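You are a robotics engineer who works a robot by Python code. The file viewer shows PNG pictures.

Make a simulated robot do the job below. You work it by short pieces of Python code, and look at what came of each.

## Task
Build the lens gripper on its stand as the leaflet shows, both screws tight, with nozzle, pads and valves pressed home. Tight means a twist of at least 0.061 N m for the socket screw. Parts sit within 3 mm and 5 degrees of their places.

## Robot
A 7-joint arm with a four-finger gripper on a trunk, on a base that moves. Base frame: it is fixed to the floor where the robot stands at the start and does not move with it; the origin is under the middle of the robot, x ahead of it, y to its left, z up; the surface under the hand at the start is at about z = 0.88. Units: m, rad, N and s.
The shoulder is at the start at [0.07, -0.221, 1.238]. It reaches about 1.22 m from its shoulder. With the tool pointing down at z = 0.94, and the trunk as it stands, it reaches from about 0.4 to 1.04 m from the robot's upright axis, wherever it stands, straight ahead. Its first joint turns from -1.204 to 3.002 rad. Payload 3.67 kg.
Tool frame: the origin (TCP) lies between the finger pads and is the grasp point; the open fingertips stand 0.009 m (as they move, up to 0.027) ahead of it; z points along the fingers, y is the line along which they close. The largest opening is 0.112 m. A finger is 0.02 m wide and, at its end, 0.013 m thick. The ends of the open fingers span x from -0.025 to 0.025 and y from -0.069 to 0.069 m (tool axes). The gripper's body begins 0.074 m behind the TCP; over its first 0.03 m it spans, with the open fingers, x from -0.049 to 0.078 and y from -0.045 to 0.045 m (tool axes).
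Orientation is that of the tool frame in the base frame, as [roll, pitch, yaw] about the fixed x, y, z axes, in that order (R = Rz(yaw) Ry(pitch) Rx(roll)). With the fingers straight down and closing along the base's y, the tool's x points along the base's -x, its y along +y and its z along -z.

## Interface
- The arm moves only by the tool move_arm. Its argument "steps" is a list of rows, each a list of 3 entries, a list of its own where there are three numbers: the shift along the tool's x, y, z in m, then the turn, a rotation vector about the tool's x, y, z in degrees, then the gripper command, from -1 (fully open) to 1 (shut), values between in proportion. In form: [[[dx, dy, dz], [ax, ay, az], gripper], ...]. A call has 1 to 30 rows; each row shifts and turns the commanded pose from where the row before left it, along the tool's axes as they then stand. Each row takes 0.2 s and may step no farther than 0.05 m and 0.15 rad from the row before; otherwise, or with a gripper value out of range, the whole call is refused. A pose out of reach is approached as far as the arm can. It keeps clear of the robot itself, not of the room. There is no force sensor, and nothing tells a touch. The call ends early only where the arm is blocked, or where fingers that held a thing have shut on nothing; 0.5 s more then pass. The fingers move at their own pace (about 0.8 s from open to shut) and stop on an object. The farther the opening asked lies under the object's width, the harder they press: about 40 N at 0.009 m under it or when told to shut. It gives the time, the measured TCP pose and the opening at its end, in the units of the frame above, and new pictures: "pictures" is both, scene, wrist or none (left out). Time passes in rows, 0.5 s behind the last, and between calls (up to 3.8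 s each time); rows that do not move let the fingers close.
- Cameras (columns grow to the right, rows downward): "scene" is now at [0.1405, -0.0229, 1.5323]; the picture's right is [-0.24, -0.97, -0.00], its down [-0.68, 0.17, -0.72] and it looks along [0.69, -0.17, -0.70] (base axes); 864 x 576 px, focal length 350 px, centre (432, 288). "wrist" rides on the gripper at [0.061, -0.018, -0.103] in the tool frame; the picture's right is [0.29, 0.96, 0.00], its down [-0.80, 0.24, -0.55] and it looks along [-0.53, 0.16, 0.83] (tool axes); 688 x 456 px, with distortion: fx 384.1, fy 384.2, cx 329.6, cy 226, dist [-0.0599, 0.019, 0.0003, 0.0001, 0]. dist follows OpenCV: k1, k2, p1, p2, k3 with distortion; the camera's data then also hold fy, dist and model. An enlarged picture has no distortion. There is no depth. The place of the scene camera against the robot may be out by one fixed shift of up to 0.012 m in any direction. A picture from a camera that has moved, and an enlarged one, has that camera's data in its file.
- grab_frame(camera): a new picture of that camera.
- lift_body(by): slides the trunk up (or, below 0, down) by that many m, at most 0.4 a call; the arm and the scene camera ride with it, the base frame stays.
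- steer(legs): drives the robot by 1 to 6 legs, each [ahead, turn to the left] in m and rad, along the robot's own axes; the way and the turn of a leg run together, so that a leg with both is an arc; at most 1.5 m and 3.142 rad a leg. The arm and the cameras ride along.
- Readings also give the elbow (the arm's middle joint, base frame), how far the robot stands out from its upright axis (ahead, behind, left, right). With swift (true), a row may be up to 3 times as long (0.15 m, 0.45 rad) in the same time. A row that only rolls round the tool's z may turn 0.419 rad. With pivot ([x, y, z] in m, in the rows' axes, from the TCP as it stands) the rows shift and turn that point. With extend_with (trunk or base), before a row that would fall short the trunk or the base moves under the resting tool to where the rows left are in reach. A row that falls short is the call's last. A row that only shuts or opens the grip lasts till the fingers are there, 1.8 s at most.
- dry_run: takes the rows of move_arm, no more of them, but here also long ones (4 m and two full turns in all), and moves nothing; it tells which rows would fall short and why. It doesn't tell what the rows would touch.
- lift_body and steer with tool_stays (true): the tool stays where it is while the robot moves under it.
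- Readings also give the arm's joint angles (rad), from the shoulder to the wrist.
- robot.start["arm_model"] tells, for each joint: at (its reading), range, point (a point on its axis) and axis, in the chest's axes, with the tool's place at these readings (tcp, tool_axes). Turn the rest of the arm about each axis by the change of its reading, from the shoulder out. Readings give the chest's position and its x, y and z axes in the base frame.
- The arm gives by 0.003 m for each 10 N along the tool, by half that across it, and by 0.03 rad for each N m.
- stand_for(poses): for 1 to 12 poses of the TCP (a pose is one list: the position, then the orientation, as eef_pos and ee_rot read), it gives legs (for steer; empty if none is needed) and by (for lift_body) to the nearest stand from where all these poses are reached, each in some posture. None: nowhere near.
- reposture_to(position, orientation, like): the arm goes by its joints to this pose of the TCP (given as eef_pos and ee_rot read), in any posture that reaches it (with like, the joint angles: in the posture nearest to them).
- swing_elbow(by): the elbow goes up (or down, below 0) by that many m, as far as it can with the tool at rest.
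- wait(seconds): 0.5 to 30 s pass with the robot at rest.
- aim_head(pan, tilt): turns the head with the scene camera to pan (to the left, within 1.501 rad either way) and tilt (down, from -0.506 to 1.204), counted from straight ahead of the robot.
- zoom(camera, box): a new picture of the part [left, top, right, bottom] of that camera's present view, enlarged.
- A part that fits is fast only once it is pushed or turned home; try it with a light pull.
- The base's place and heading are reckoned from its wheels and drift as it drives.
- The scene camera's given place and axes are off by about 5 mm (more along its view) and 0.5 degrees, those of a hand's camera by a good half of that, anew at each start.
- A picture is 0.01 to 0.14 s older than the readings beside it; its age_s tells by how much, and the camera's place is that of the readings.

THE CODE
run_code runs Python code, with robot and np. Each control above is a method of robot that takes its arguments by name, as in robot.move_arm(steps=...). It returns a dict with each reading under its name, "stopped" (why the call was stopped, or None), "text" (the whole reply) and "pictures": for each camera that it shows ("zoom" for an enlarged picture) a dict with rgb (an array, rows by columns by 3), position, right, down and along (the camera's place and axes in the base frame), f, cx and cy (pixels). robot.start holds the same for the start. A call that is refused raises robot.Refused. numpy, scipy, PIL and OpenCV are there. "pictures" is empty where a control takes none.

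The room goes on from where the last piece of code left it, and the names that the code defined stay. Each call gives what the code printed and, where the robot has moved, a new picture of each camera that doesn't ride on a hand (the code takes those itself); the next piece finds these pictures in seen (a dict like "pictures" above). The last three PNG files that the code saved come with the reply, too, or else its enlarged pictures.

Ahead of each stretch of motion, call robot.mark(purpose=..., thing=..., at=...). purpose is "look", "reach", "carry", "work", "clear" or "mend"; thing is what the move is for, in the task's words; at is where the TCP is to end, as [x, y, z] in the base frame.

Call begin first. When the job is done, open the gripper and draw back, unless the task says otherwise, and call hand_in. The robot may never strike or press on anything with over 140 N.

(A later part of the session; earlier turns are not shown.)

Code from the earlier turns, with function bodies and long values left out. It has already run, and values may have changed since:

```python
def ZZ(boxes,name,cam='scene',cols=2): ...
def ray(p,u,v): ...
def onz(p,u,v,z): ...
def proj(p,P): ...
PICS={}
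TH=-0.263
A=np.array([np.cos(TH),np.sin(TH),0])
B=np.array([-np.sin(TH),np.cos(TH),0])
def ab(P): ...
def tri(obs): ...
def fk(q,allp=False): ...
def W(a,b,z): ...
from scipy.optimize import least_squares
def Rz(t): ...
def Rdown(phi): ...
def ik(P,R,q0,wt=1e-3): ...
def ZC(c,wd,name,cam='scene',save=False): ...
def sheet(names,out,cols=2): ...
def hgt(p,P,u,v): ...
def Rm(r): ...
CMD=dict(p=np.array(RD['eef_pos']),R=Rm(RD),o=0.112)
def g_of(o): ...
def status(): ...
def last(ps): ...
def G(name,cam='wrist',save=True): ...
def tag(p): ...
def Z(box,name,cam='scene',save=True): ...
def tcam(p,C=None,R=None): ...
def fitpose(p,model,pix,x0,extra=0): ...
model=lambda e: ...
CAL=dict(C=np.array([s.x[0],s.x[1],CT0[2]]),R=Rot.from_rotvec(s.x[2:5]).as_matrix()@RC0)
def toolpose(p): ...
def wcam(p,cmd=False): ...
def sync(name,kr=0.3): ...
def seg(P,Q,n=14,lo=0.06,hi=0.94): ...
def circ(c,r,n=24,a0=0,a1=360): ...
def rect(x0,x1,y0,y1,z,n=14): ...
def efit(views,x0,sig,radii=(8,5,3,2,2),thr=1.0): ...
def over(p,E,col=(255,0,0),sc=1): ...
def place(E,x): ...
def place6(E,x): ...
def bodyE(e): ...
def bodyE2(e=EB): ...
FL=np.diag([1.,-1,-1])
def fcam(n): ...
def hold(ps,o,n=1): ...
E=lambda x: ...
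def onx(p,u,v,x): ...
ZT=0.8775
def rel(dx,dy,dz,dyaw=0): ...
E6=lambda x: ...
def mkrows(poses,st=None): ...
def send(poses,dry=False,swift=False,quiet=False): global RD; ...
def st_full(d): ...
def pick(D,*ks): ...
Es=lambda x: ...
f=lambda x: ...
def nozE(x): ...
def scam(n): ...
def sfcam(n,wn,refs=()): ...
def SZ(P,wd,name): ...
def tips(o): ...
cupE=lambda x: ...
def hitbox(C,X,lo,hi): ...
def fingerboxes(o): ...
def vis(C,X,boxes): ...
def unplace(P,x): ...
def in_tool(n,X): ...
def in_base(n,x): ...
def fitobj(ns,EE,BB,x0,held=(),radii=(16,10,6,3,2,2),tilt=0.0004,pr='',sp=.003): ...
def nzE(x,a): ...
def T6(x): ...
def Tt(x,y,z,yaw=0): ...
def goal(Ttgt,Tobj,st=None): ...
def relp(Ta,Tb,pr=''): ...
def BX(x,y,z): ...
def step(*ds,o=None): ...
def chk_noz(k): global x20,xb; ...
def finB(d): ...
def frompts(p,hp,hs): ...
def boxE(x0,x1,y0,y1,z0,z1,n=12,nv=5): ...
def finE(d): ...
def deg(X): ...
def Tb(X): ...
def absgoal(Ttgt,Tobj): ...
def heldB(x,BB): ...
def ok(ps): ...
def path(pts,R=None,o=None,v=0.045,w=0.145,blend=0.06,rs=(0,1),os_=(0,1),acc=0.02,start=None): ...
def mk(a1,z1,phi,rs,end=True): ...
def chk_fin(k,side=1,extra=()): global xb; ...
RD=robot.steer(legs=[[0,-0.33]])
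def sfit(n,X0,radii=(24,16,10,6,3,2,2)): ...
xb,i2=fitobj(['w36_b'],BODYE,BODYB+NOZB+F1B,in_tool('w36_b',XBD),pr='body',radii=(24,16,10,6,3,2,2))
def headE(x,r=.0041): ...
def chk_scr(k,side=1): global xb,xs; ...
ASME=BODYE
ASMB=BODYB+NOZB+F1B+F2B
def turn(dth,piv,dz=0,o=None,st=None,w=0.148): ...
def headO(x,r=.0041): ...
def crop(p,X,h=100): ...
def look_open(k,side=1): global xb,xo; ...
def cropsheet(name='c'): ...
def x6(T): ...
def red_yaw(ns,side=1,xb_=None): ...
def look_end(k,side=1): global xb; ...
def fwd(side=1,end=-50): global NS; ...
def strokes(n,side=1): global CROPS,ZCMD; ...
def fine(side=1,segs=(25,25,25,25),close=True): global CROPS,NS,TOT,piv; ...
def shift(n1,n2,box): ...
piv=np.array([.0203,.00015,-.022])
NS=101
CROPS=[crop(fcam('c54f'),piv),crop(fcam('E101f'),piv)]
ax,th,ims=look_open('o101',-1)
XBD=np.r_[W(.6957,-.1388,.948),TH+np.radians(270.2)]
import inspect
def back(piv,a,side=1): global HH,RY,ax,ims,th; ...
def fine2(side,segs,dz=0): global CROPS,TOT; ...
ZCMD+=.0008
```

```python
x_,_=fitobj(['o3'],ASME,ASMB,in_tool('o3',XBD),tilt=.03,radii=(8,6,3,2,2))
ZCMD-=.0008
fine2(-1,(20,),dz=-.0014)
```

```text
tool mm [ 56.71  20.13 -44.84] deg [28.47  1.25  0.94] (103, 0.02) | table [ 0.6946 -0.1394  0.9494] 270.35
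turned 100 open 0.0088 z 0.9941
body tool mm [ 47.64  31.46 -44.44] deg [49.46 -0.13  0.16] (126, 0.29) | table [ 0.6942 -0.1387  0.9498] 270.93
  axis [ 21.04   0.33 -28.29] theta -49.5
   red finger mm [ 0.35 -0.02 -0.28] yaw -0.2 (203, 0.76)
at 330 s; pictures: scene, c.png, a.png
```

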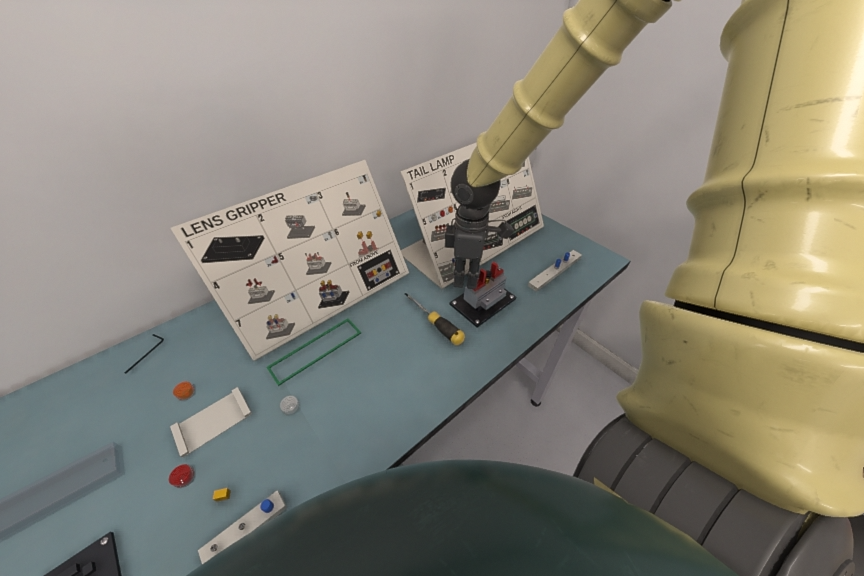

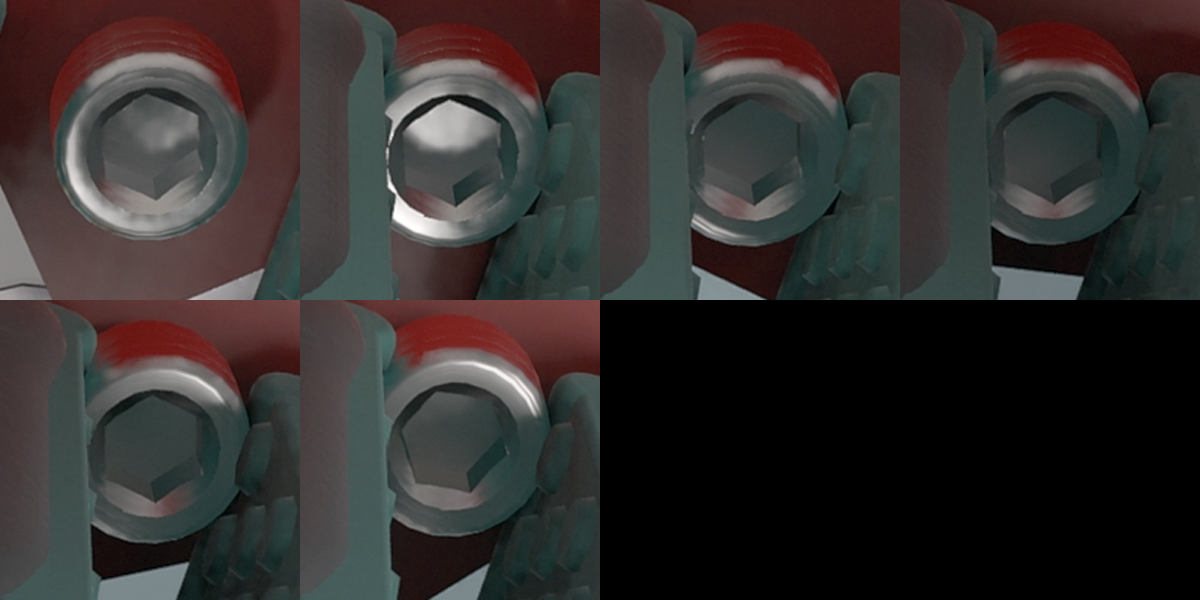

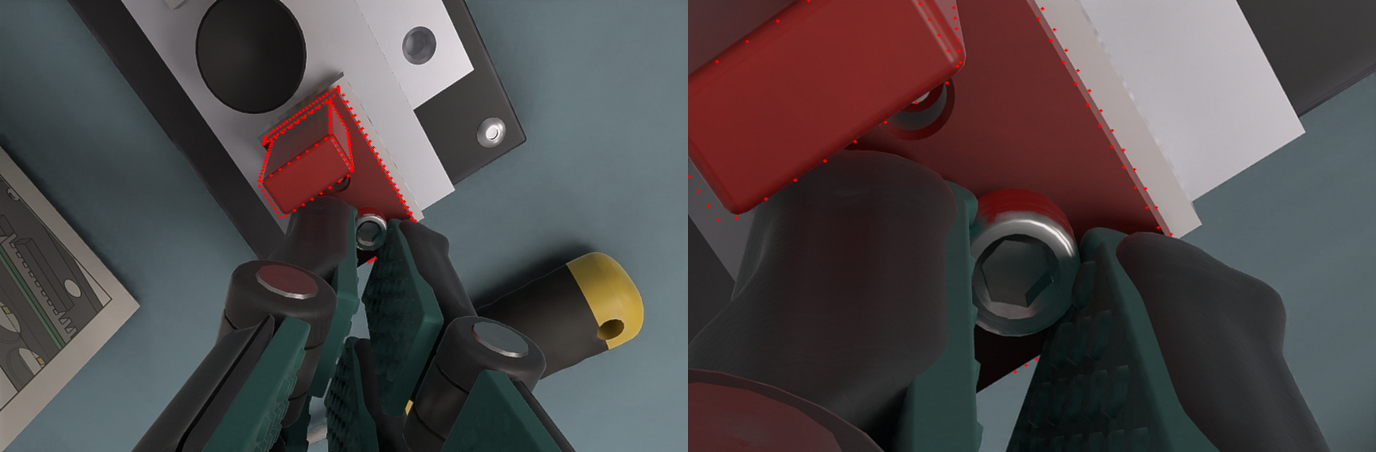

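```python
ps=hold([],.014,2);ps+=turn(40,piv,dz=.0002,st=last(ps));send(ps)
HH=.005
ax,th,ims=look_open('o%db'%NS,-1);CROPS.append(crop(fcam('o%dbf'%NS),xo[:3]));x,im=red_yaw(['o%dbb'%NS,'o%dbf'%NS],-1,xb)
x_,_=fitobj(['o%dbb'%NS],ASME,ASMB,in_tool('o%dbb'%NS,XBD),tilt=.03,radii=(8,6,3,2,2))
cropsheet();sheet(ims,'a')
```

```text
t 331.9 ab [ 0.6962 -0.0766  0.9945] err mm [-1.4  4.2  0.7] deg [ 0.16 -0.11 -0.49] open 0.0139 
  q [2.69, 0.649, -0.047, 2.236, -1.082, -0.632, -0.96] chest z 1.2382
body tool mm [ 61.75   8.31 -47.08] deg [ 9.68 -0.11 -0.09] (101, 0.24) | table [ 0.696  -0.139   0.9482] 271.42
  axis [ 21.31   1.45 -31.13] theta -9.7 head [ 21.21   1.26 -26.13] (40, 0.25)
   red finger mm [ 0.56 -0.11 -0.35] yaw 1.32 (212, 0.46)
 tool mm [ 62.38   8.46 -47.38] deg [ 9.73 -0.18  1.44] (94, 0.23) | table [ 0.6961 -0.1396  0.9479] 271.48
at 332 s; pictures: scene, c.png, a.png
```

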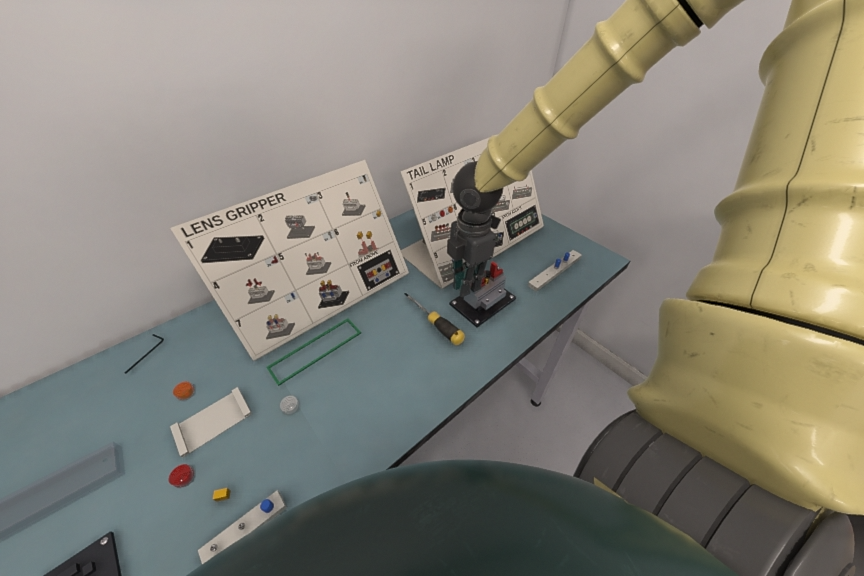

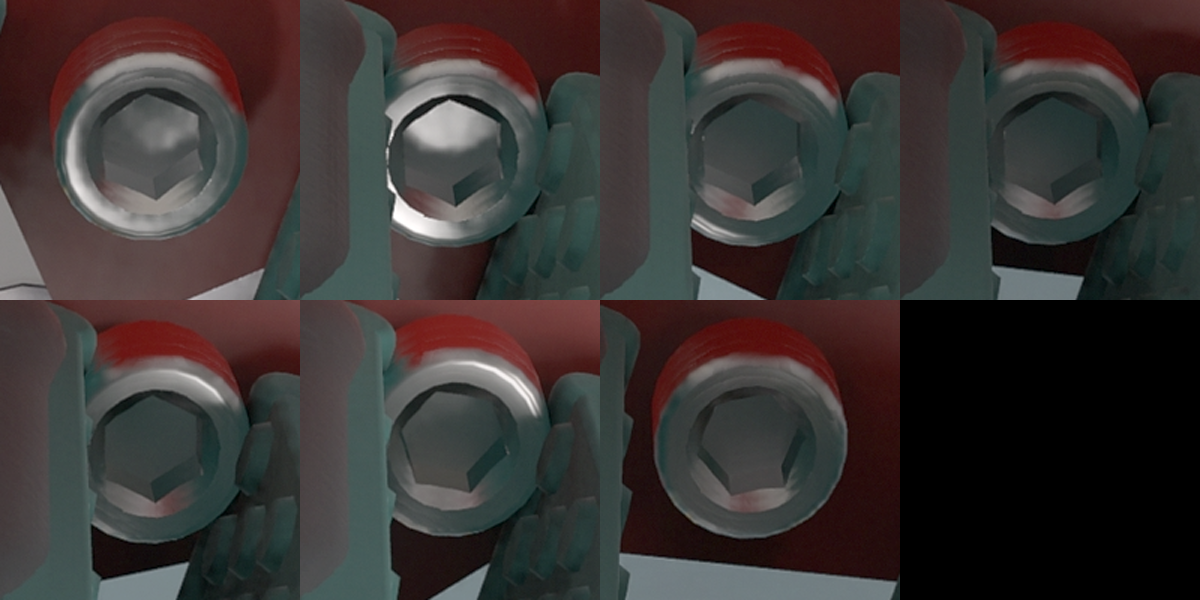

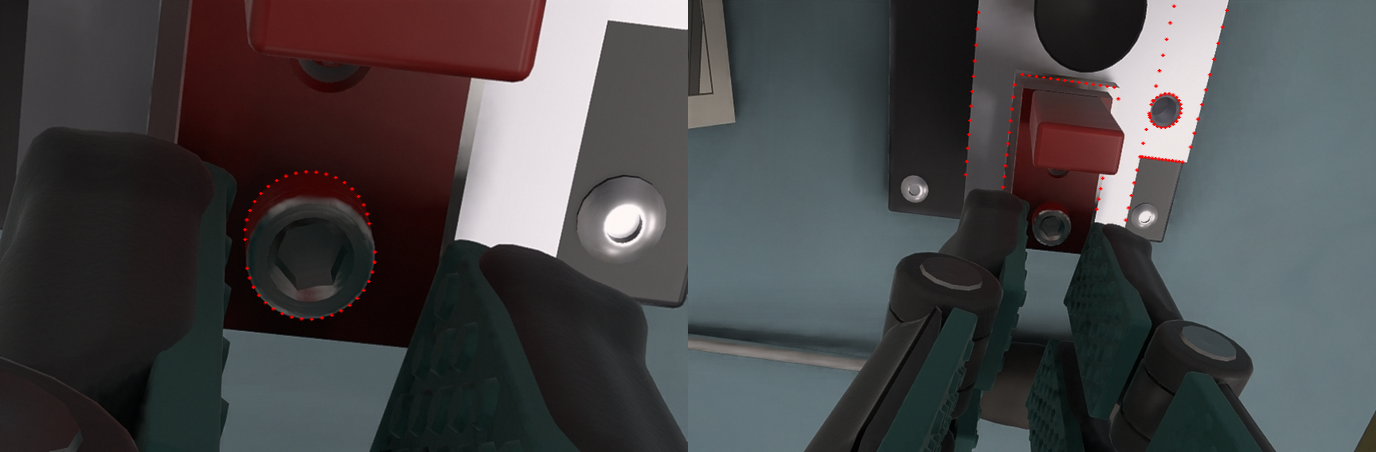

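```python
ZCMD=CMD['p'][2]-.0016
fine(-1,segs=(15,15))
```

```text
turned 15 open 0.008
body tool mm [ 59.09  16.18 -45.82] deg [22.95 -0.14 -0.16] (99, 0.15) | table [ 0.6957 -0.139   0.9479] 269.92
  axis [ 21.29   0.23 -29.89] theta -23.0
   red finger mm [ 0.43 -0.17 -0.04] yaw 0.75 (171, 0.3)
turned 30 open 0.0081
body tool mm [ 53.35  25.32 -45.8 ] deg [37.7   0.04 -0.24] (109, 0.24) | table [ 0.6948 -0.1389  0.9476] 269.53
  axis [ 20.84   0.24 -29.96] theta -37.7
   red finger mm [ 0.39 -0.05 -0.37] yaw 0.15 (219, 0.41)
at 334 s; pictures: scene, c.png, a.png
```

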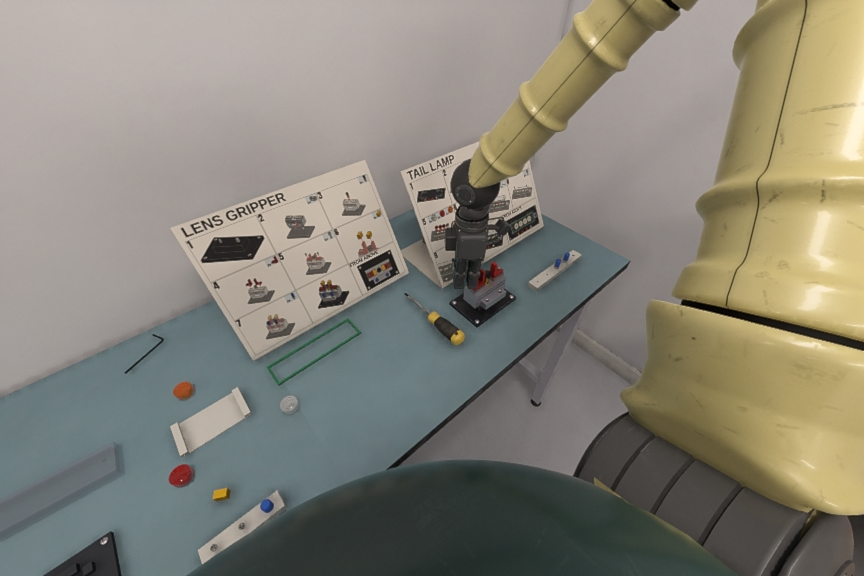

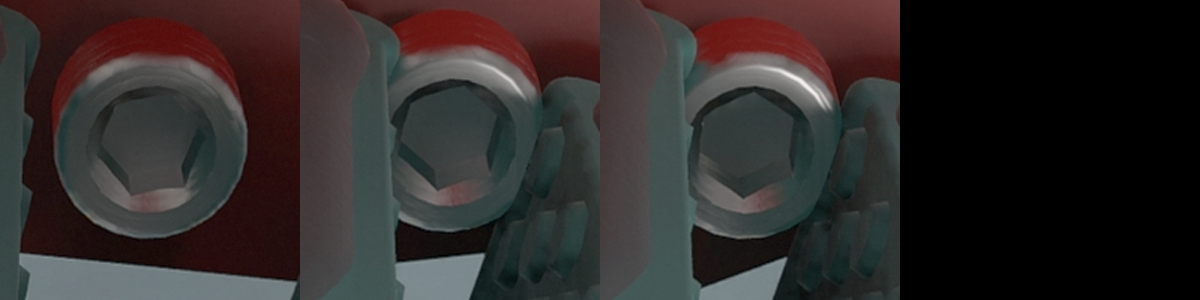

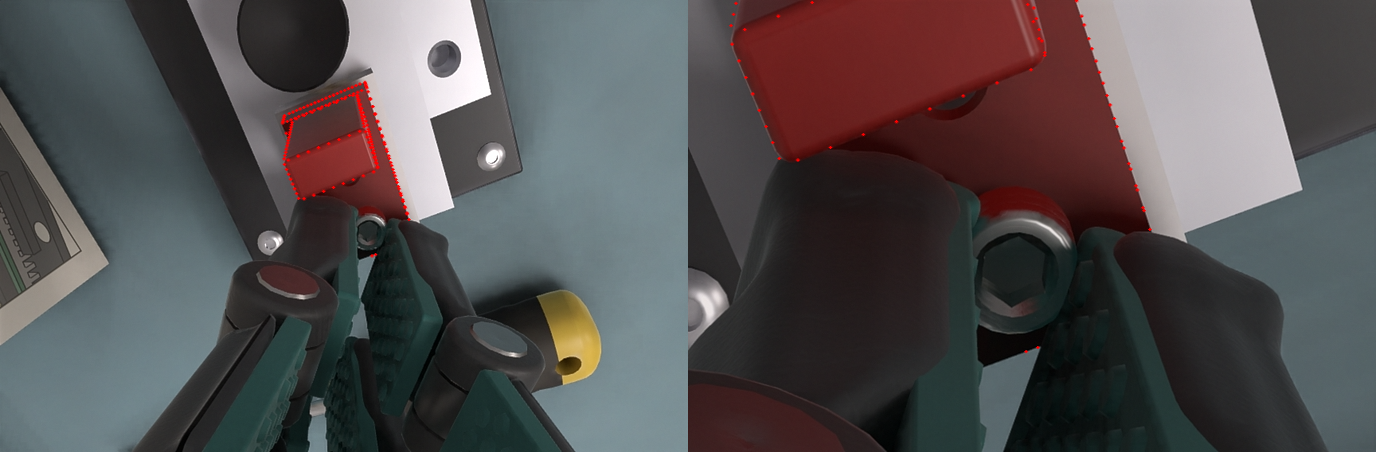

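```python
import cv2,io,contextlib
from PIL import Image,ImageDraw
def sock(k,side):
    with contextlib.redirect_stdout(io.StringIO()):
        xb_,_=fitobj([k+'b'],ASME,ASMB,in_tool(k+'b',XBD),radii=(8,6,3,2,2))
    p=fcam(k+'f');g=np.linspace(-.005,.005,300);X,Y=np.meshgrid(g,-g)
    P=np.c_[X.ravel()+side*.041,Y.ravel(),np.full(X.size,.0205),np.ones(X.size)]@T6(xb_).T
    uv=proj(p,P[:,:3]).reshape(300,300,2).astype(np.float32)
    im=cv2.remap(p['rgb'],uv[...,0],uv[...,1],cv2.INTER_CUBIC)
    im=(255*(im/255.)**.6).astype(np.uint8);I=Image.fromarray(im);d=ImageDraw.Draw(I);d.text((3,3),k+' o=%.1f'%(p['rd']['opening']*1000),fill=(255,255,0));return np.array(I)
def socks(L,out='c'):
    ims_=[sock(k,s) for k,s in L]
    while len(ims_)%5: ims_.append(ims_[0]*0)
    Image.fromarray(np.vstack([np.hstack(ims_[i:i+5]) for i in range(0,len(ims_),5)])).save(out+'.png')
socks([(k,1) for k in['F14_100','F15_20','F15_40','F15_60','F15_70','F15_80','F15_90']]+[(k,-1) for k in['F114_40','F114_60','F114_80','F114_100','o114b','F115_15','F115_30']])
```

```text
at 334 s; pictures: c.png
```

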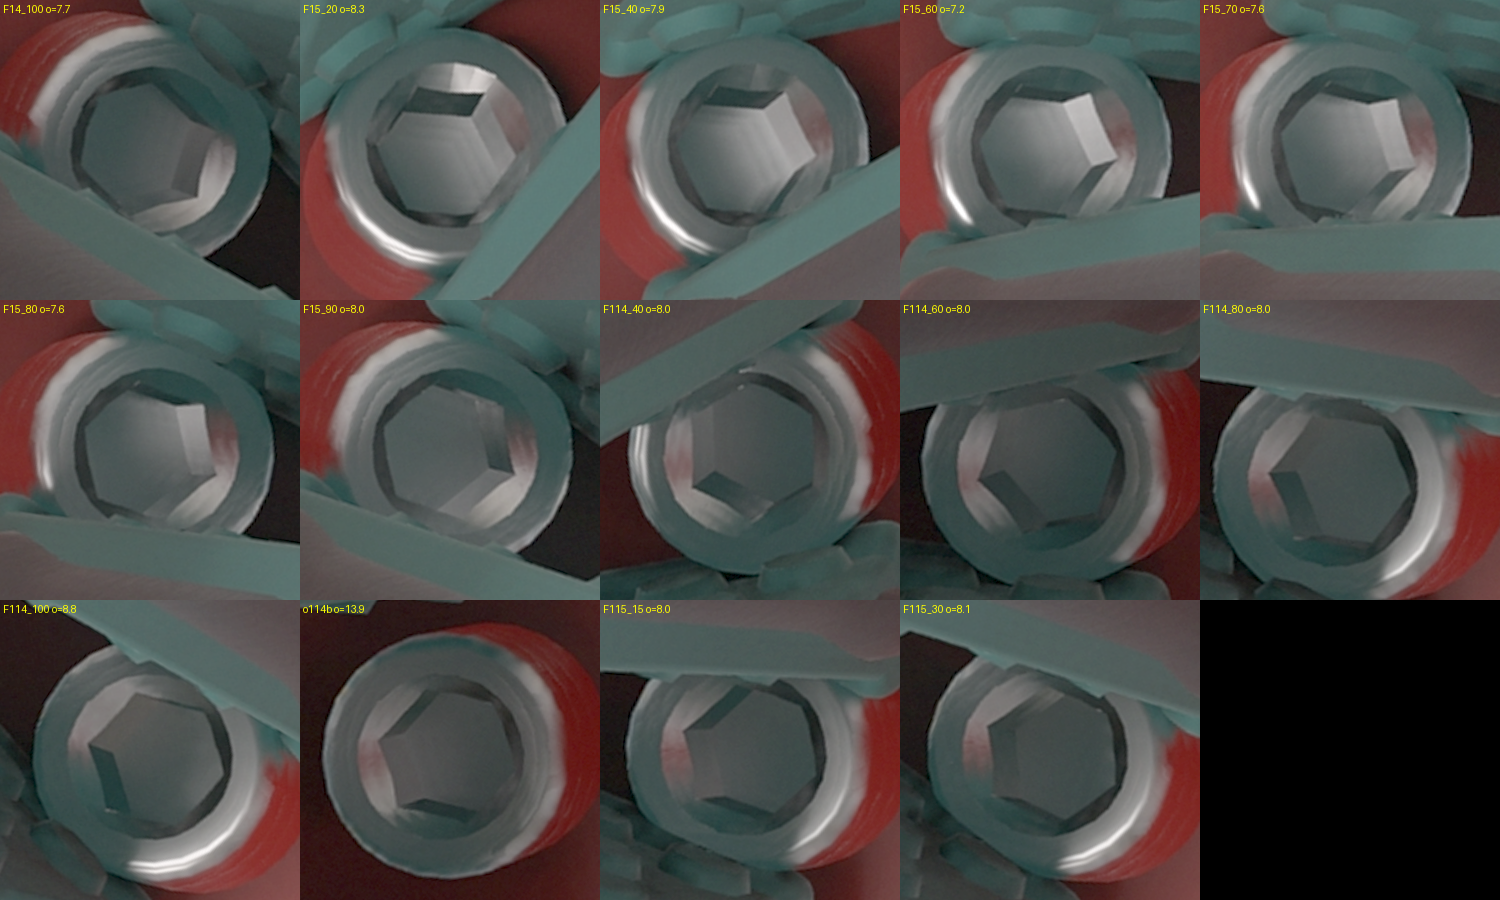

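```python
fine2(-1,(12,))
socks([(k,-1) for k in['F114_100','o114b','F115_15','F115_30','F115_42']],'b')
```

```text
turned 42 open 0.0084 z 0.9939
body tool mm [ 47.38  31.59 -45.69] deg [50.06 -0.07 -0.07] (138, 0.27) | table [ 0.6952 -0.1391  0.948 ] 269.98
  axis [ 21.03   0.17 -29.68] theta -50.1
   red finger mm [ 0.44 -0.23 -0.25] yaw 0.3 (221, 0.33)
at 335 s; pictures: scene, c.png, a.png, b.png
```

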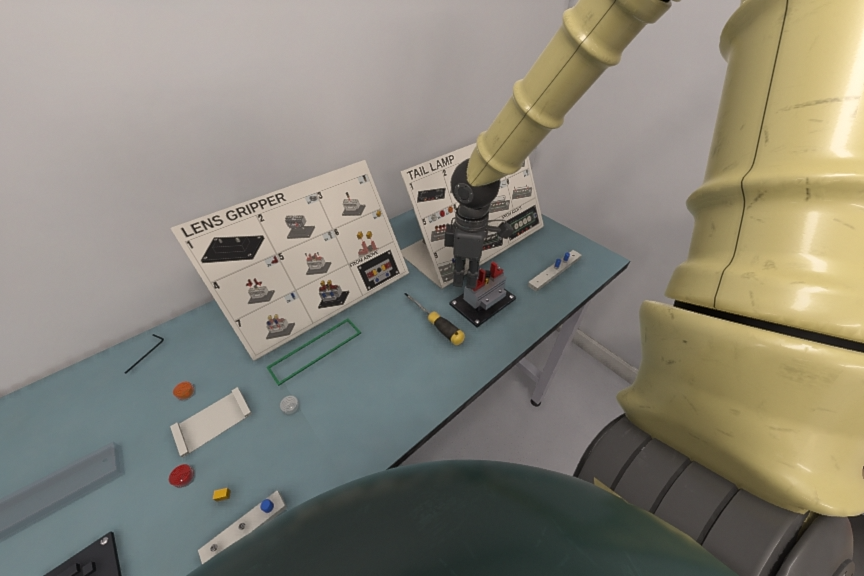

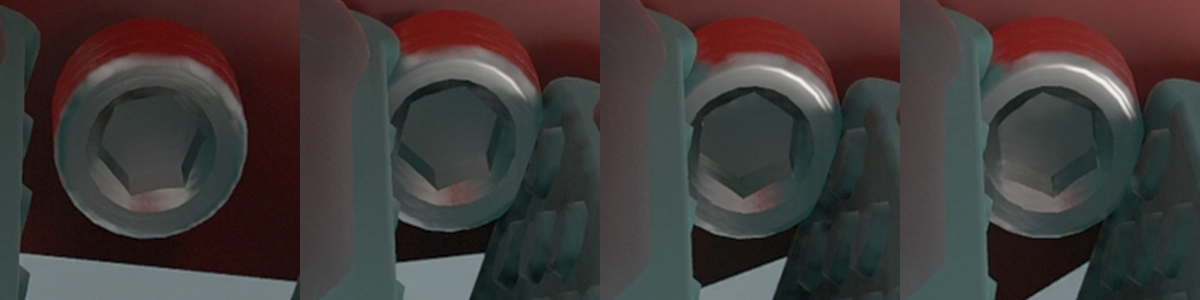

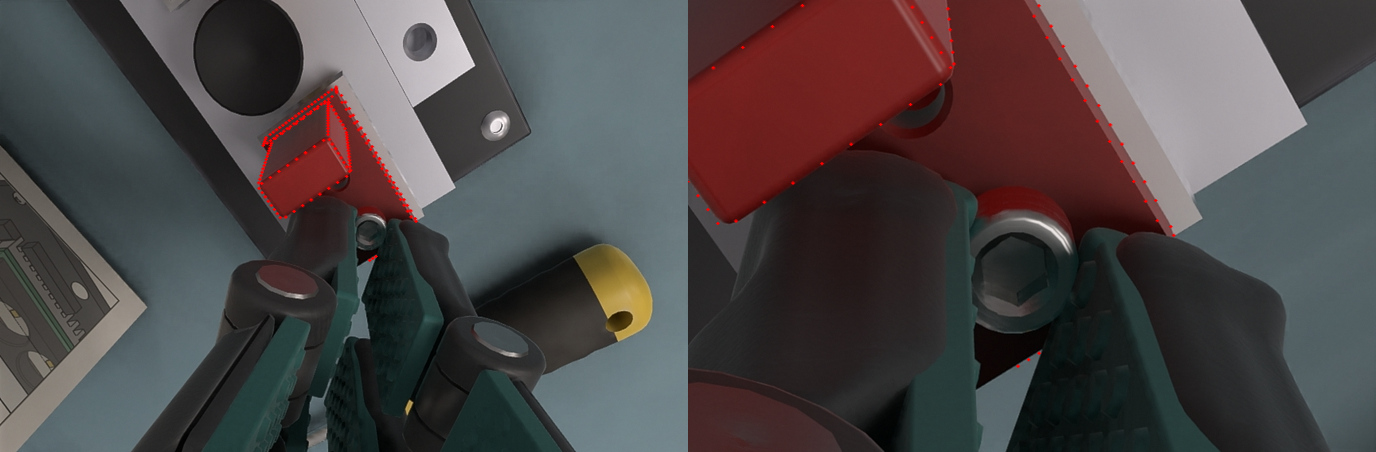

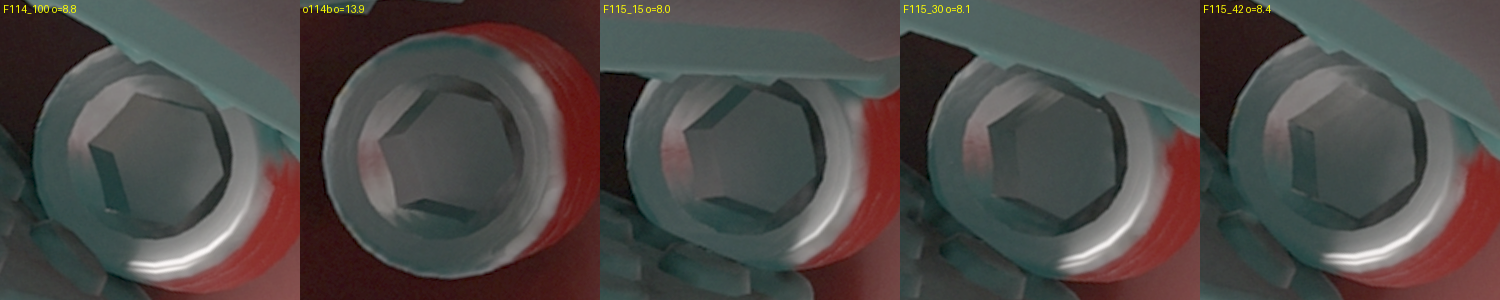

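```python
L=[k for k,p in PICS.items() if p['rgb'].shape[1]==864 and p['f']<400]
print(L)
print(list(PICS)[:140])
Image.fromarray(robot.start['pictures']['scene']['rgb']).save('b.png')
sheet(L[:6],'a')
```

```text
['_s']
['s_stand0', 'w_stand0', 's_rack0', 's2_body', 's2_f1', 's2_f2key', 's2_pad', 's3_gap', 's3_body', 's3_stand', 's3_parts', 'w1', 'w1_body', 's4_hand', 's4_rack', 'w1_fing', 'w1_key', 's4_right', 'w1_fl', 'w1_fr', 'w2', 'w2_body', 's5', 'w2_b2', 'w3', 'w3_body', 'w3_f1', 's6', 'w3_b2', 'w4', 's7_body', 'w4_body', 'w4_key', 'w4_f1', 'w4_f2', 'w4_k2', 'w4_fing', 'w5', 'w5_body', 'w6', 'w6_body', 'w7_body', 's8', 'w8', 'w8_body', 's9_stand', 's9_f1', 's9_f2', 's9_key', 's9_pad', 'w9', 'w9_stand', 's10', 'w10', 'w10_z', 's11', 'w11_z', 's12', 'w12_z', 's13', 'w13', 'w13_noz', 's14', 'w14', 'w15_noz', 'w15_rack', 'w16_noz', 'w16_rack', '_s', 's16', 'w17_noz', 's17', 'w18_noz', 's18', 'w19', 'w19_z', 's19', 'w19_b', 'w19_noz', 'w20_b', 'w20_noz', 's20', 'n21b', 'n21n', 'n21s', 'n22b', 'n22n', 'n22s', 'n23b', 'n23n', 'n23s', 'n24b', 'n24n', 'n24s', 'w25', 'w25_z', 's25', 'w26_z', 's26', 'f27f', 'f27b', 'f27s', 'f28f', 'f28b', 'f28s', 'w29', 'w29_z', 'w30_z', 's30', 'f31f', 'f31b', 'f31s', 'f32f', 'f32b', 'f32s', 'f33f', 'f33b', 'f33s', 'w34', 'w34_z', 's34', 'w35', 's35', 's35r', 's35s', 's35k', 'w36', 'w36_z', 's36', 'w36_b', 'w37_z', 's37', 'w38_z', 's38', 'c39f', 'c39b', 'c39s', 'c40f', 'c40b', 'c40s']
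at 335 s; pictures: b.png, a.png
```

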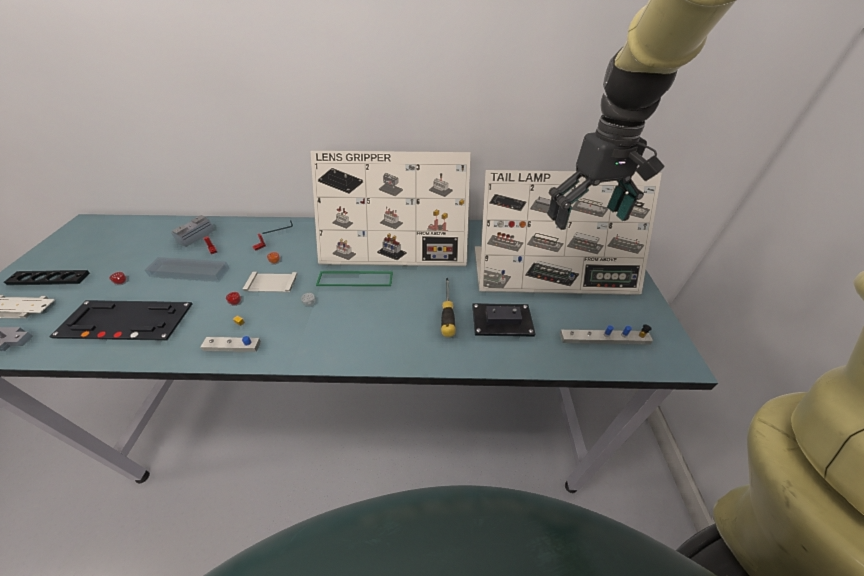

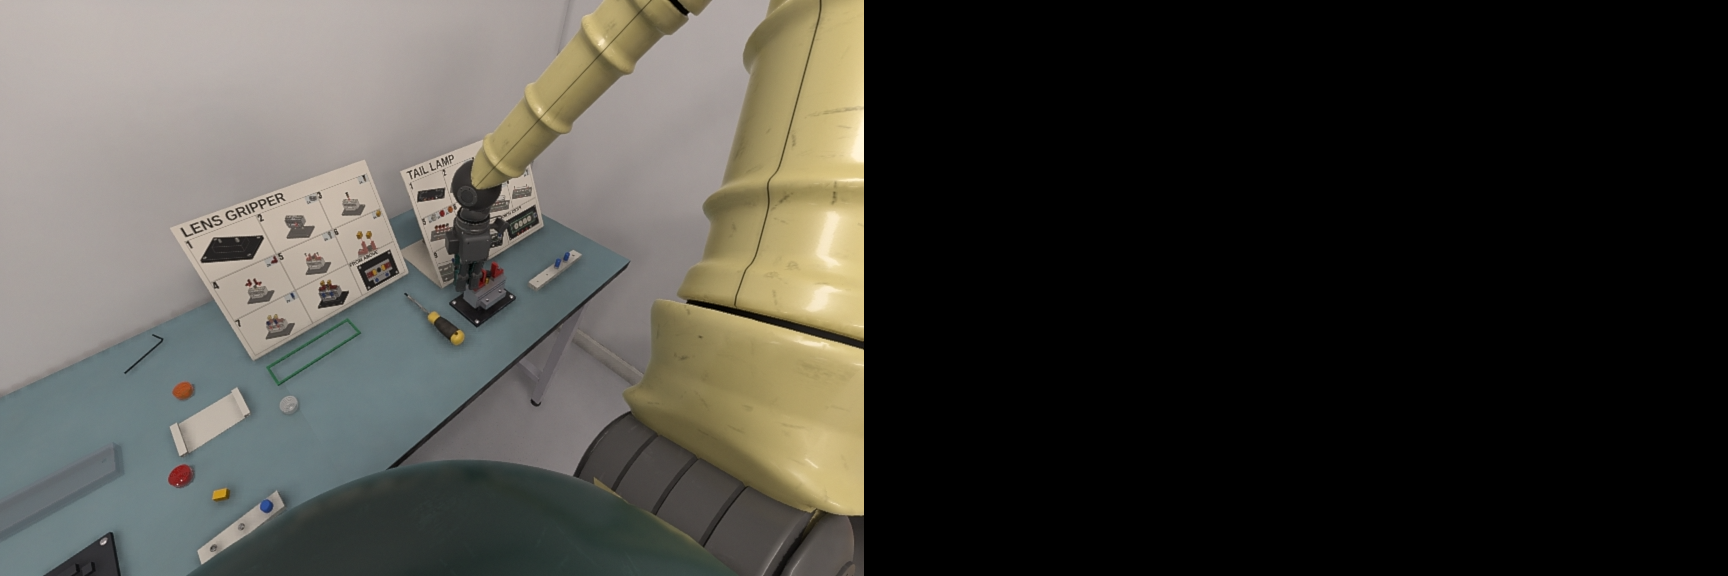

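```python
LF=[(.89,1.05,1.145,-.07,.36),(.80,.95,1.14,-.52,-.096)]
aa,bb=np.meshgrid(np.arange(1.16,.5,-.002),np.arange(1.4,-.7,-.002),indexing='ij')
PT=aa[...,None]*A+bb[...,None]*B;PT[...,2]=ZT+.008
def mosaic(names):
    best=np.zeros(aa.shape);M=np.zeros(aa.shape+(3,),np.uint8)
    for n in names:
        q=PICS[n]
        try: p=wcam(n) if q['cam']=='wrist' else scam(n)
        except Exception as e: continue
        C=np.array(p['position']);c=ab(C);D=PT-C;dep=D@np.array(p['along'])
        uv=proj(p,PT.reshape(-1,3)).reshape(aa.shape+(2,)).astype(np.float32);H,Wd=q['rgb'].shape[:2]
        m=(dep>.05)&(uv[...,0]>0)&(uv[...,1]>0)&(uv[...,0]<Wd-1)&(uv[...,1]<H-1)&(np.linalg.norm(D,axis=2)<dep*2)
        for a0,a1,z1,b0,b1 in LF:
            s=(a1-a0)/(z1-ZT);f0=c[0]-a0-s*(c[2]-ZT);f1=aa-a0-s*.008;t=f0/(f0-f1+1e-12)
            zz=c[2]+t*(ZT+.008-c[2]);b_=c[1]+t*(bb-c[1]);m&=~((t>0)&(t<1)&(zz<z1)&(b_>b0)&(b_<b1))
        if q['cam']=='wrist':
            P,R=toolpose(n);Q=((PT[::4,::4]-P)@R@FL).reshape(-1,3)
            v=vis(FL@CAL['C'],Q,fingerboxes(q['rd']['opening'])).reshape(aa[::4,::4].shape)
            v=cv2.erode(cv2.resize(v.astype(np.uint8),aa.shape[::-1],interpolation=cv2.INTER_NEAREST),np.ones((21,21)));m&=v>0
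        sc=np.where(m,p['f']/np.maximum(dep,.01)*(1 if q['cam']=='scene' else .02),0);u=sc>best
        M[u]=cv2.remap(q['rgb'],uv[...,0],uv[...,1],cv2.INTER_LINEAR)[u];best[u]=sc[u]
    return M
G('sNow','scene',False)
Ln=[k for k,p in PICS.items() if p['f']<1500 and not k[0] in 'oEF'];print(len(Ln),Ln)
import time;t0=time.time();M=mosaic([k for k in Ln if PICS[k]['f']<400 or PICS[k]['cam']=='scene']);print(time.time()-t0);Image.fromarray(cv2.resize(M,None,fx=1.5,fy=1.5)).save('a.png')
ZC((400,235),90,'gap','scene');ZC((560,235),120,'gap2','scene');sheet(['gap','gap2'],'b')
```

```text
77 ['w_stand0', 'w1', 'w1_body', 'w1_fing', 'w2', 'w2_body', 'w2_b2', 'w3', 'w3_body', 'w3_b2', 'w4', 'w4_body', 'w4_key', 'w4_fing', 'w5', 'w5_body', 'w6', 'w6_body', 'w7_body', 'w8', 'w8_body', 'w9', 'w9_stand', 'w10', 'w10_z', 'w11_z', 'w12_z', 'w13', 'w13_noz', 'w14', 'w15_noz', 'w15_rack', 'w16_noz', 'w16_rack', '_s', 'w19', 'w19_z', 'w19_b', 'w20_b', 'n21b', 'n22b', 'n23b', 'n24b', 'w25', 'w25_z', 'w26_z', 'f27f', 'f27b', 'f28f', 'f28b', 'w29', 'w29_z', 'w30_z', 'f31f', 'f31b', 'f32f', 'f32b', 'f33f', 'f33b', 'w34', 'w34_z', 'w35', 'w36', 'w36_b', 'c39b', 'c40b', 'c41b', 'c42b', 'c43b', 'q1b', 'q2b', 't1b', 'w50', 'c52b', 'c53b', 'c54b', 'sNow']
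0.9821090698242188
at 335 s; pictures: a.png, b.png
```

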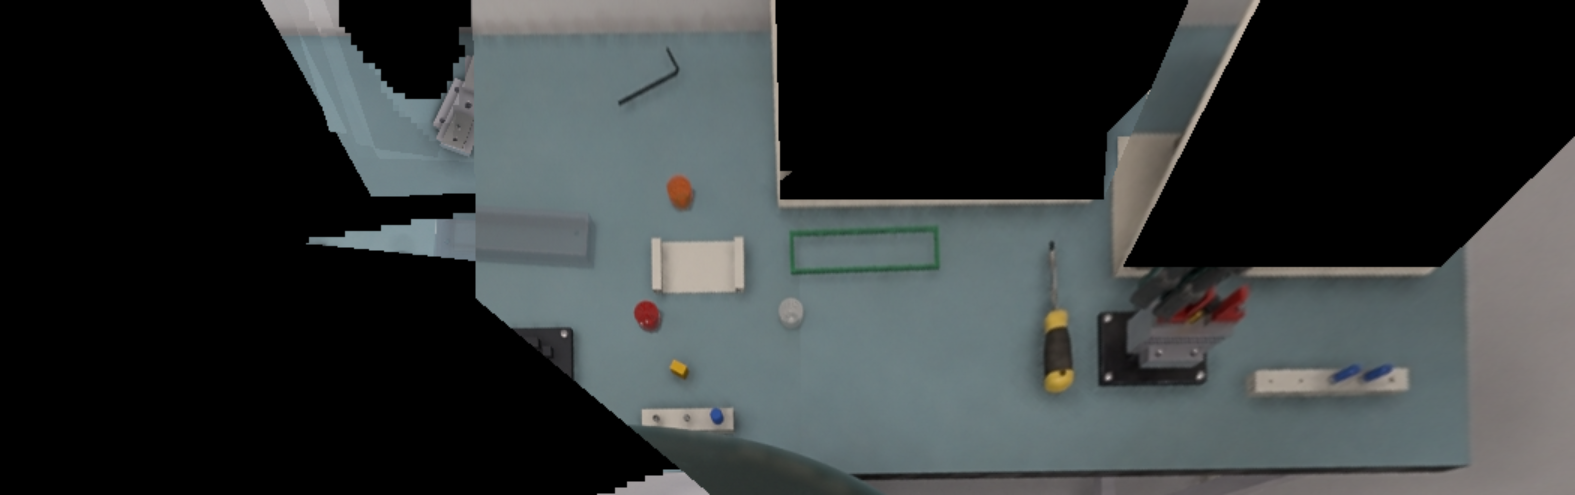

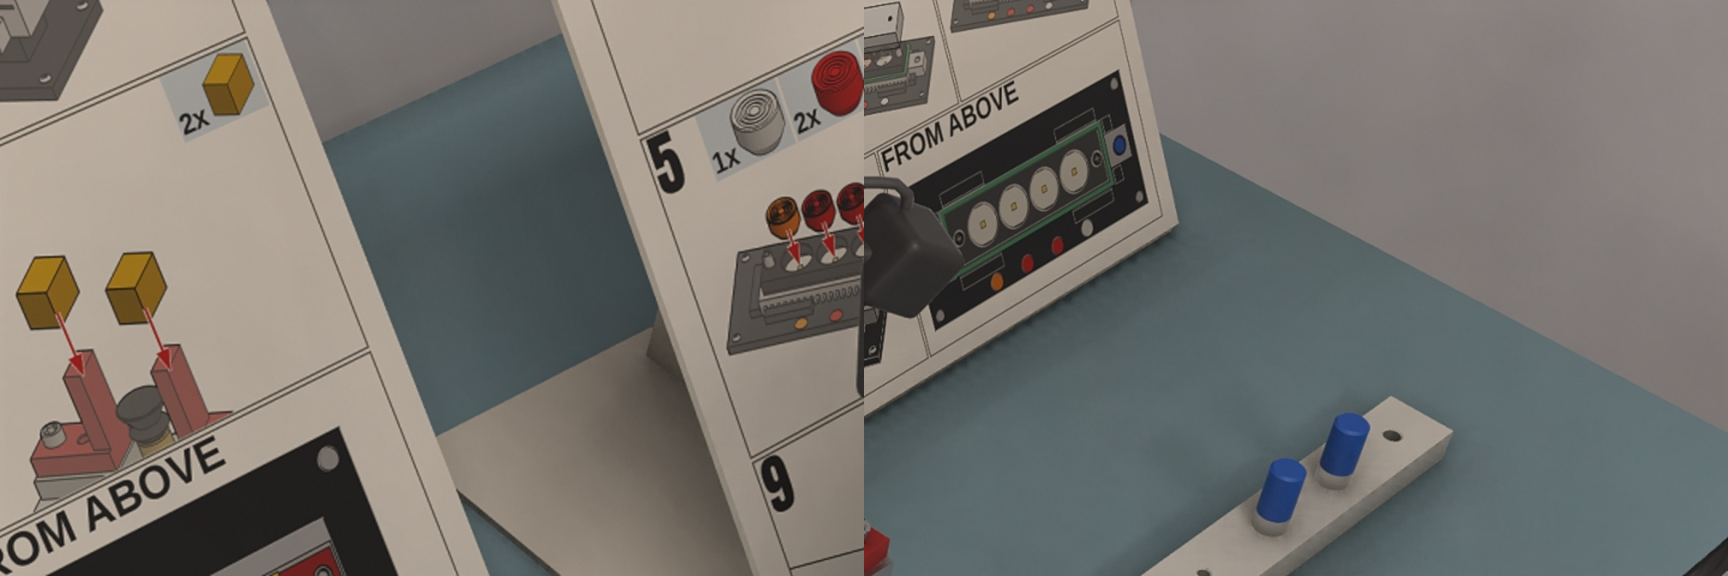

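```python
ZC((221,494),40,'p1s','scene');sheet(['p1s','s9_pad','s2_pad'],'a')
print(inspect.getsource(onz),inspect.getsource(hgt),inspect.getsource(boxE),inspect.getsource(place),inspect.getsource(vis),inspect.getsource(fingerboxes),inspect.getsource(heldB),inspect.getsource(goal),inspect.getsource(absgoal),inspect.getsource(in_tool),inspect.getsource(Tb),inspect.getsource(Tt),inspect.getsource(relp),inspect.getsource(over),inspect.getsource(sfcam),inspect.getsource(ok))
print(ASMB)
```

```text
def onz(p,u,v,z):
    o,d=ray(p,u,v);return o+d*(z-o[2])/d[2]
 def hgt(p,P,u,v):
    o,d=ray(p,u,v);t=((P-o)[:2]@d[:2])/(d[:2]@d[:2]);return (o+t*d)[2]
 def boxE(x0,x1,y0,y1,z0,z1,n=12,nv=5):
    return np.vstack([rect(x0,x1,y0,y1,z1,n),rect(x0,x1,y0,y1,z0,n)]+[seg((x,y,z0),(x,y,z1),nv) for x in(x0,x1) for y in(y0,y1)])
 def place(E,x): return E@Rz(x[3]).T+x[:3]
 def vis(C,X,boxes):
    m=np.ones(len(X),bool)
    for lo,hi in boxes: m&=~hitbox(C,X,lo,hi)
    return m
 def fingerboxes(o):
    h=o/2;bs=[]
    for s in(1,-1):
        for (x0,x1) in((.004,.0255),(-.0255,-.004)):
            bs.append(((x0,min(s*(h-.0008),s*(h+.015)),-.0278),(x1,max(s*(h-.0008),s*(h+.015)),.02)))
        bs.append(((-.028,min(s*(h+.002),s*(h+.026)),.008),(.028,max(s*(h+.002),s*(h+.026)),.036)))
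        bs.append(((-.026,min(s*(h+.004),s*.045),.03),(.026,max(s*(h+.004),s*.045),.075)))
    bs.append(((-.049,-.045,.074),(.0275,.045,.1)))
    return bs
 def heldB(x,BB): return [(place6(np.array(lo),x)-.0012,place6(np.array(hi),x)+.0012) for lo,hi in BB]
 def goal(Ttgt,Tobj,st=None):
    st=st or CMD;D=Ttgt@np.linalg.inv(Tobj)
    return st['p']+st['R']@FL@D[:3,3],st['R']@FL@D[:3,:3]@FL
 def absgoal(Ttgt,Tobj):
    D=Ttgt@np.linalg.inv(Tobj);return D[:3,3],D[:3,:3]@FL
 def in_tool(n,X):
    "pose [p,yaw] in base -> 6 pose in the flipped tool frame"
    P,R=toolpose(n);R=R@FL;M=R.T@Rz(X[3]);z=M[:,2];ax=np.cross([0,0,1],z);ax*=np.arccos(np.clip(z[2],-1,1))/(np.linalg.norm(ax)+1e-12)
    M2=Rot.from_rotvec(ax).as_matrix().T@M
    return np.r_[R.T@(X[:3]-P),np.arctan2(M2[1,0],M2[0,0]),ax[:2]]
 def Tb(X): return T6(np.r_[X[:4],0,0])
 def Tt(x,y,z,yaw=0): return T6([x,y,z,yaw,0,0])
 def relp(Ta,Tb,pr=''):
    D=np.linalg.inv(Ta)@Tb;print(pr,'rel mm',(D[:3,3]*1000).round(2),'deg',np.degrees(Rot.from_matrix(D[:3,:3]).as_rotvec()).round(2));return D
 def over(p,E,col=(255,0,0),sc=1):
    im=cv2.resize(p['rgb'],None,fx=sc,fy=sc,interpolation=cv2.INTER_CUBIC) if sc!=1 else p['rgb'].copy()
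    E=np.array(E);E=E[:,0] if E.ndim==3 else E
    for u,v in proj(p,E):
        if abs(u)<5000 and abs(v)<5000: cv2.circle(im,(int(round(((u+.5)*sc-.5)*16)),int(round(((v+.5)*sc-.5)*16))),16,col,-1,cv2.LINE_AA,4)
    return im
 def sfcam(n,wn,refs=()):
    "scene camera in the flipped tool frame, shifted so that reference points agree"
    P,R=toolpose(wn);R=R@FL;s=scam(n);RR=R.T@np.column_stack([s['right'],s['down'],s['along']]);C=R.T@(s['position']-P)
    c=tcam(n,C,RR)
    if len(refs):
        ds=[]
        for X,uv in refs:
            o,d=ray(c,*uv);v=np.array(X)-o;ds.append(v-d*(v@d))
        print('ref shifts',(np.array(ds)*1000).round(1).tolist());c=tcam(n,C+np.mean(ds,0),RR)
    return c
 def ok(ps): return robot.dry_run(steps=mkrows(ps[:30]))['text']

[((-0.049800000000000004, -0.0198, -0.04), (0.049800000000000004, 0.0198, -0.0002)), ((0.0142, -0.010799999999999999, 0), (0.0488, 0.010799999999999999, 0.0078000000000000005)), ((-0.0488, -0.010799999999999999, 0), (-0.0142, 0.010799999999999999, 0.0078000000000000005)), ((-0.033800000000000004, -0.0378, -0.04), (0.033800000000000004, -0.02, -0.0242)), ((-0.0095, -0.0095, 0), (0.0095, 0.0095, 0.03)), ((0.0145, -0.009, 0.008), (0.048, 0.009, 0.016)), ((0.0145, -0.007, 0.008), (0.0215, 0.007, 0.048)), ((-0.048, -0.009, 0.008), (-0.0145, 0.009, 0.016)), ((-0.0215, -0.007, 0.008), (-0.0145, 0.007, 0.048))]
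at 335 s; pictures: a.png
```

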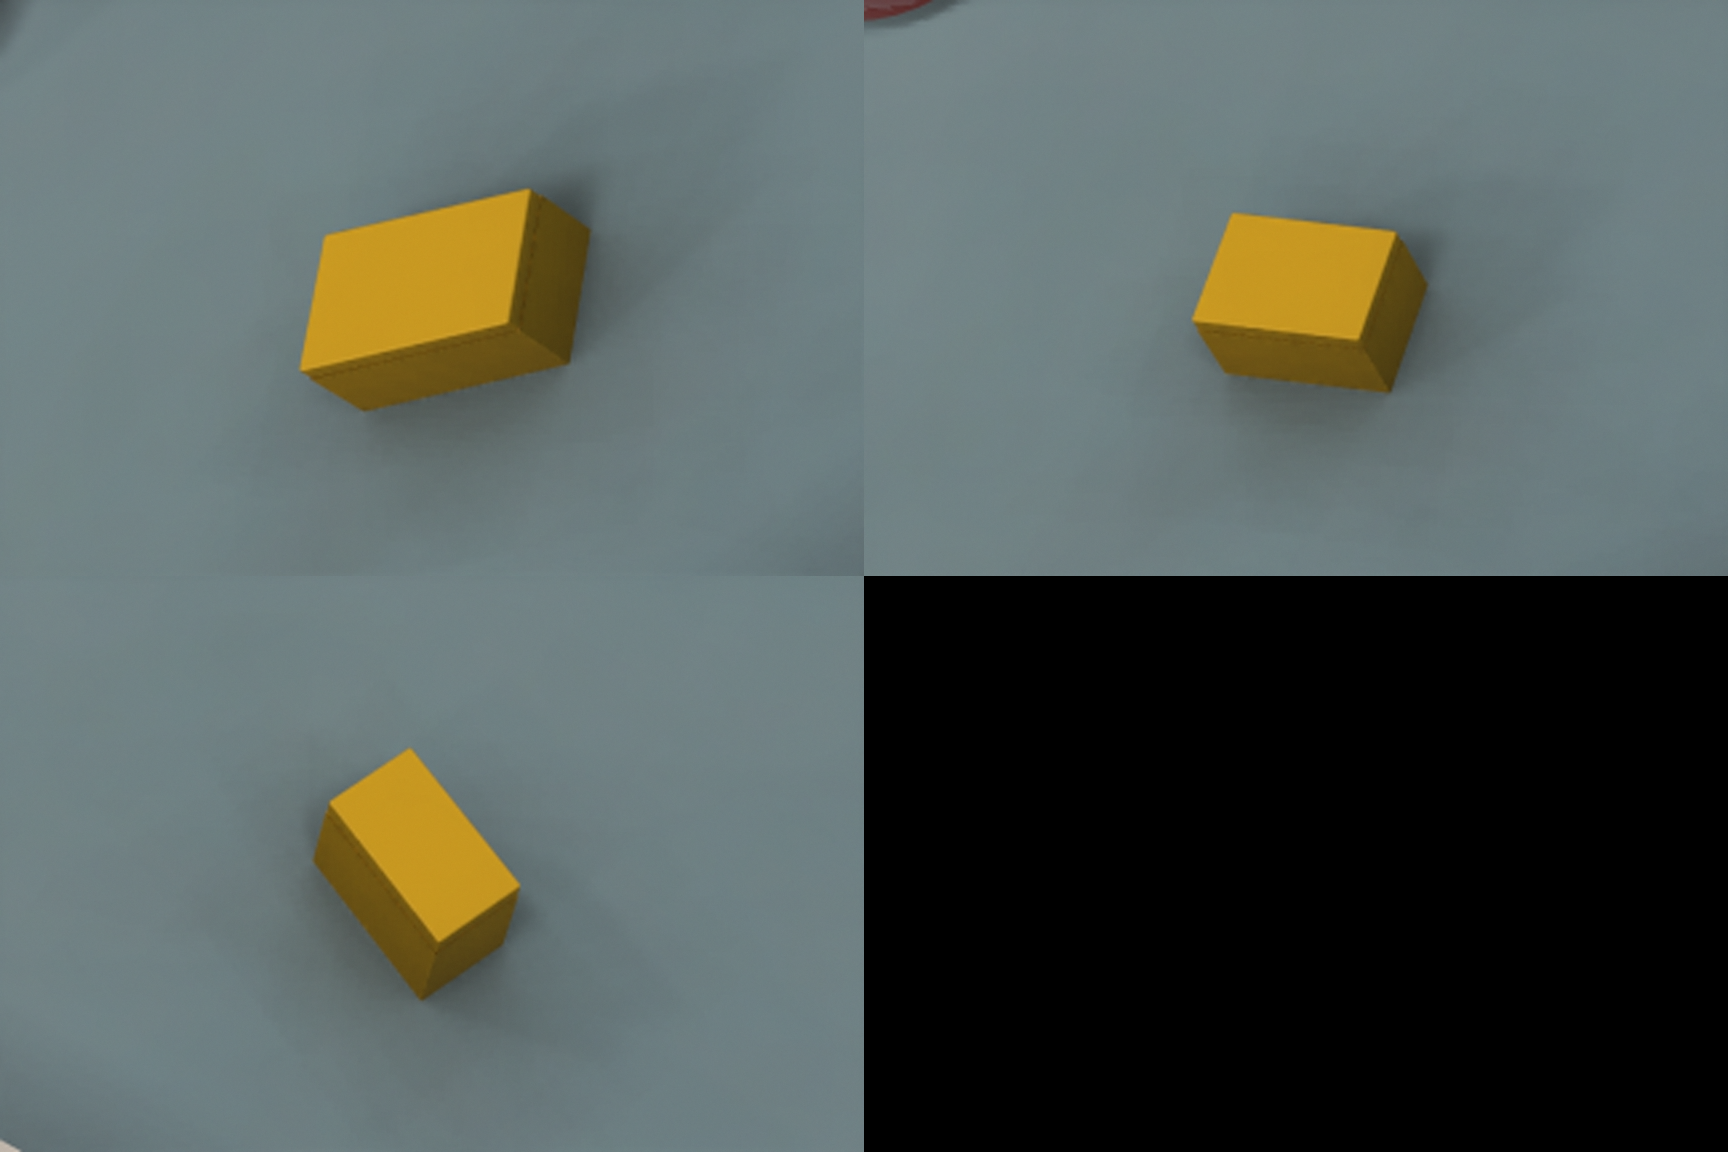

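```python
def padmodel(s):
    hx,hy,h=s
    return [(-hx,hy,h),(-hx,-hy,h),(hx,-hy,h),(hx,hy,h),(-hx,hy,0),(-hx,-hy,0),(hx,-hy,0)]
p=scam('p1s');pix=[(301,371),(508,323),(530,189),(326,236),(363,411),(569,363),(591,231)]
c=onz(p,420,280,ZT+.016)
f=lambda x:(proj(p,(Rz(x[2])@np.array(padmodel(x[3:])).T).T+np.r_[x[:2],ZT])-np.array(pix)).ravel()
s=least_squares(f,[c[0],c[1],TH-.5,.0065,.01,.016],x_scale=1e-3);print(s.fun.round(1),ab(np.r_[s.x[:2],ZT]),np.degrees(s.x[2]-TH),s.x[3:]*1000)
XP1=np.r_[s.x[:2],ZT,s.x[2]]
p=scam('sNow')
for n,uv,z in[('red lens',(181,474),.012),('rack',(279,491),.014),('rack',(197,551),.014),('blue',(265,504),.03),('screw',(241,526),.018),('white lens',(289,403),.012)]: print(n,ab(onz(p,*uv,ZT+z)))
status()
print(RD['text'])
```

```text
[-1.1  0.5  0.5  0.7  0.6  0.4 -0.8 -0.2  1.7 -0.9  0.1 -0.  -1.1 -0.4] [0.6667 0.4942 0.8775] -27.3001696914035 [ 6.1418  9.6745 14.7808]
red lens [0.7394 0.5355 0.8895]
rack [0.6102 0.4205 0.8915]
rack [0.6115 0.5437 0.8915]
blue [0.5998 0.4421 0.9075]
screw [0.5998 0.4831 0.8955]
white lens [0.7434 0.3448 0.8895]
t 334.6 ab [ 0.7112 -0.0845  0.9939] err mm [-0.5  4.2  1.7] deg [-0.03 -0.1  -0.26] open 0.0084 
  q [2.655, 0.511, -0.11, 2.197, -0.867, -0.518, -0.415] chest z 1.2382
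clock: 334.6
eef_pos: [0.6648, -0.2665, 0.9939]
ee_rot: [-3.14, 0.001, -2.707]
opening: 0.0084
joint angles: [2.655, 0.511, -0.11, 2.197, -0.867, -0.518, -0.415]
elbow: [0.4042, -0.2432, 1.6205]
joints allow a turn about the tool's z of: [4.887, -2.967]
trunk travel left (down, up): [-0.686, 0.154]
robot x, y, heading: [0.3164, 0.3236, -0.422]
stands out: [0.629, 0.28, 0.3, 0.567]
chest position: [0.313, 0.3229, 1.2382]
chest axes: [[0.9138, -0.4062, -0.0003], [0.4062, 0.9138, 0.0003], [0.0001, -0.0004, 1.0]]
head pan, tilt: [-0.548, 0.799]
at 335 s; pictures: none, as the robot has not moved
```

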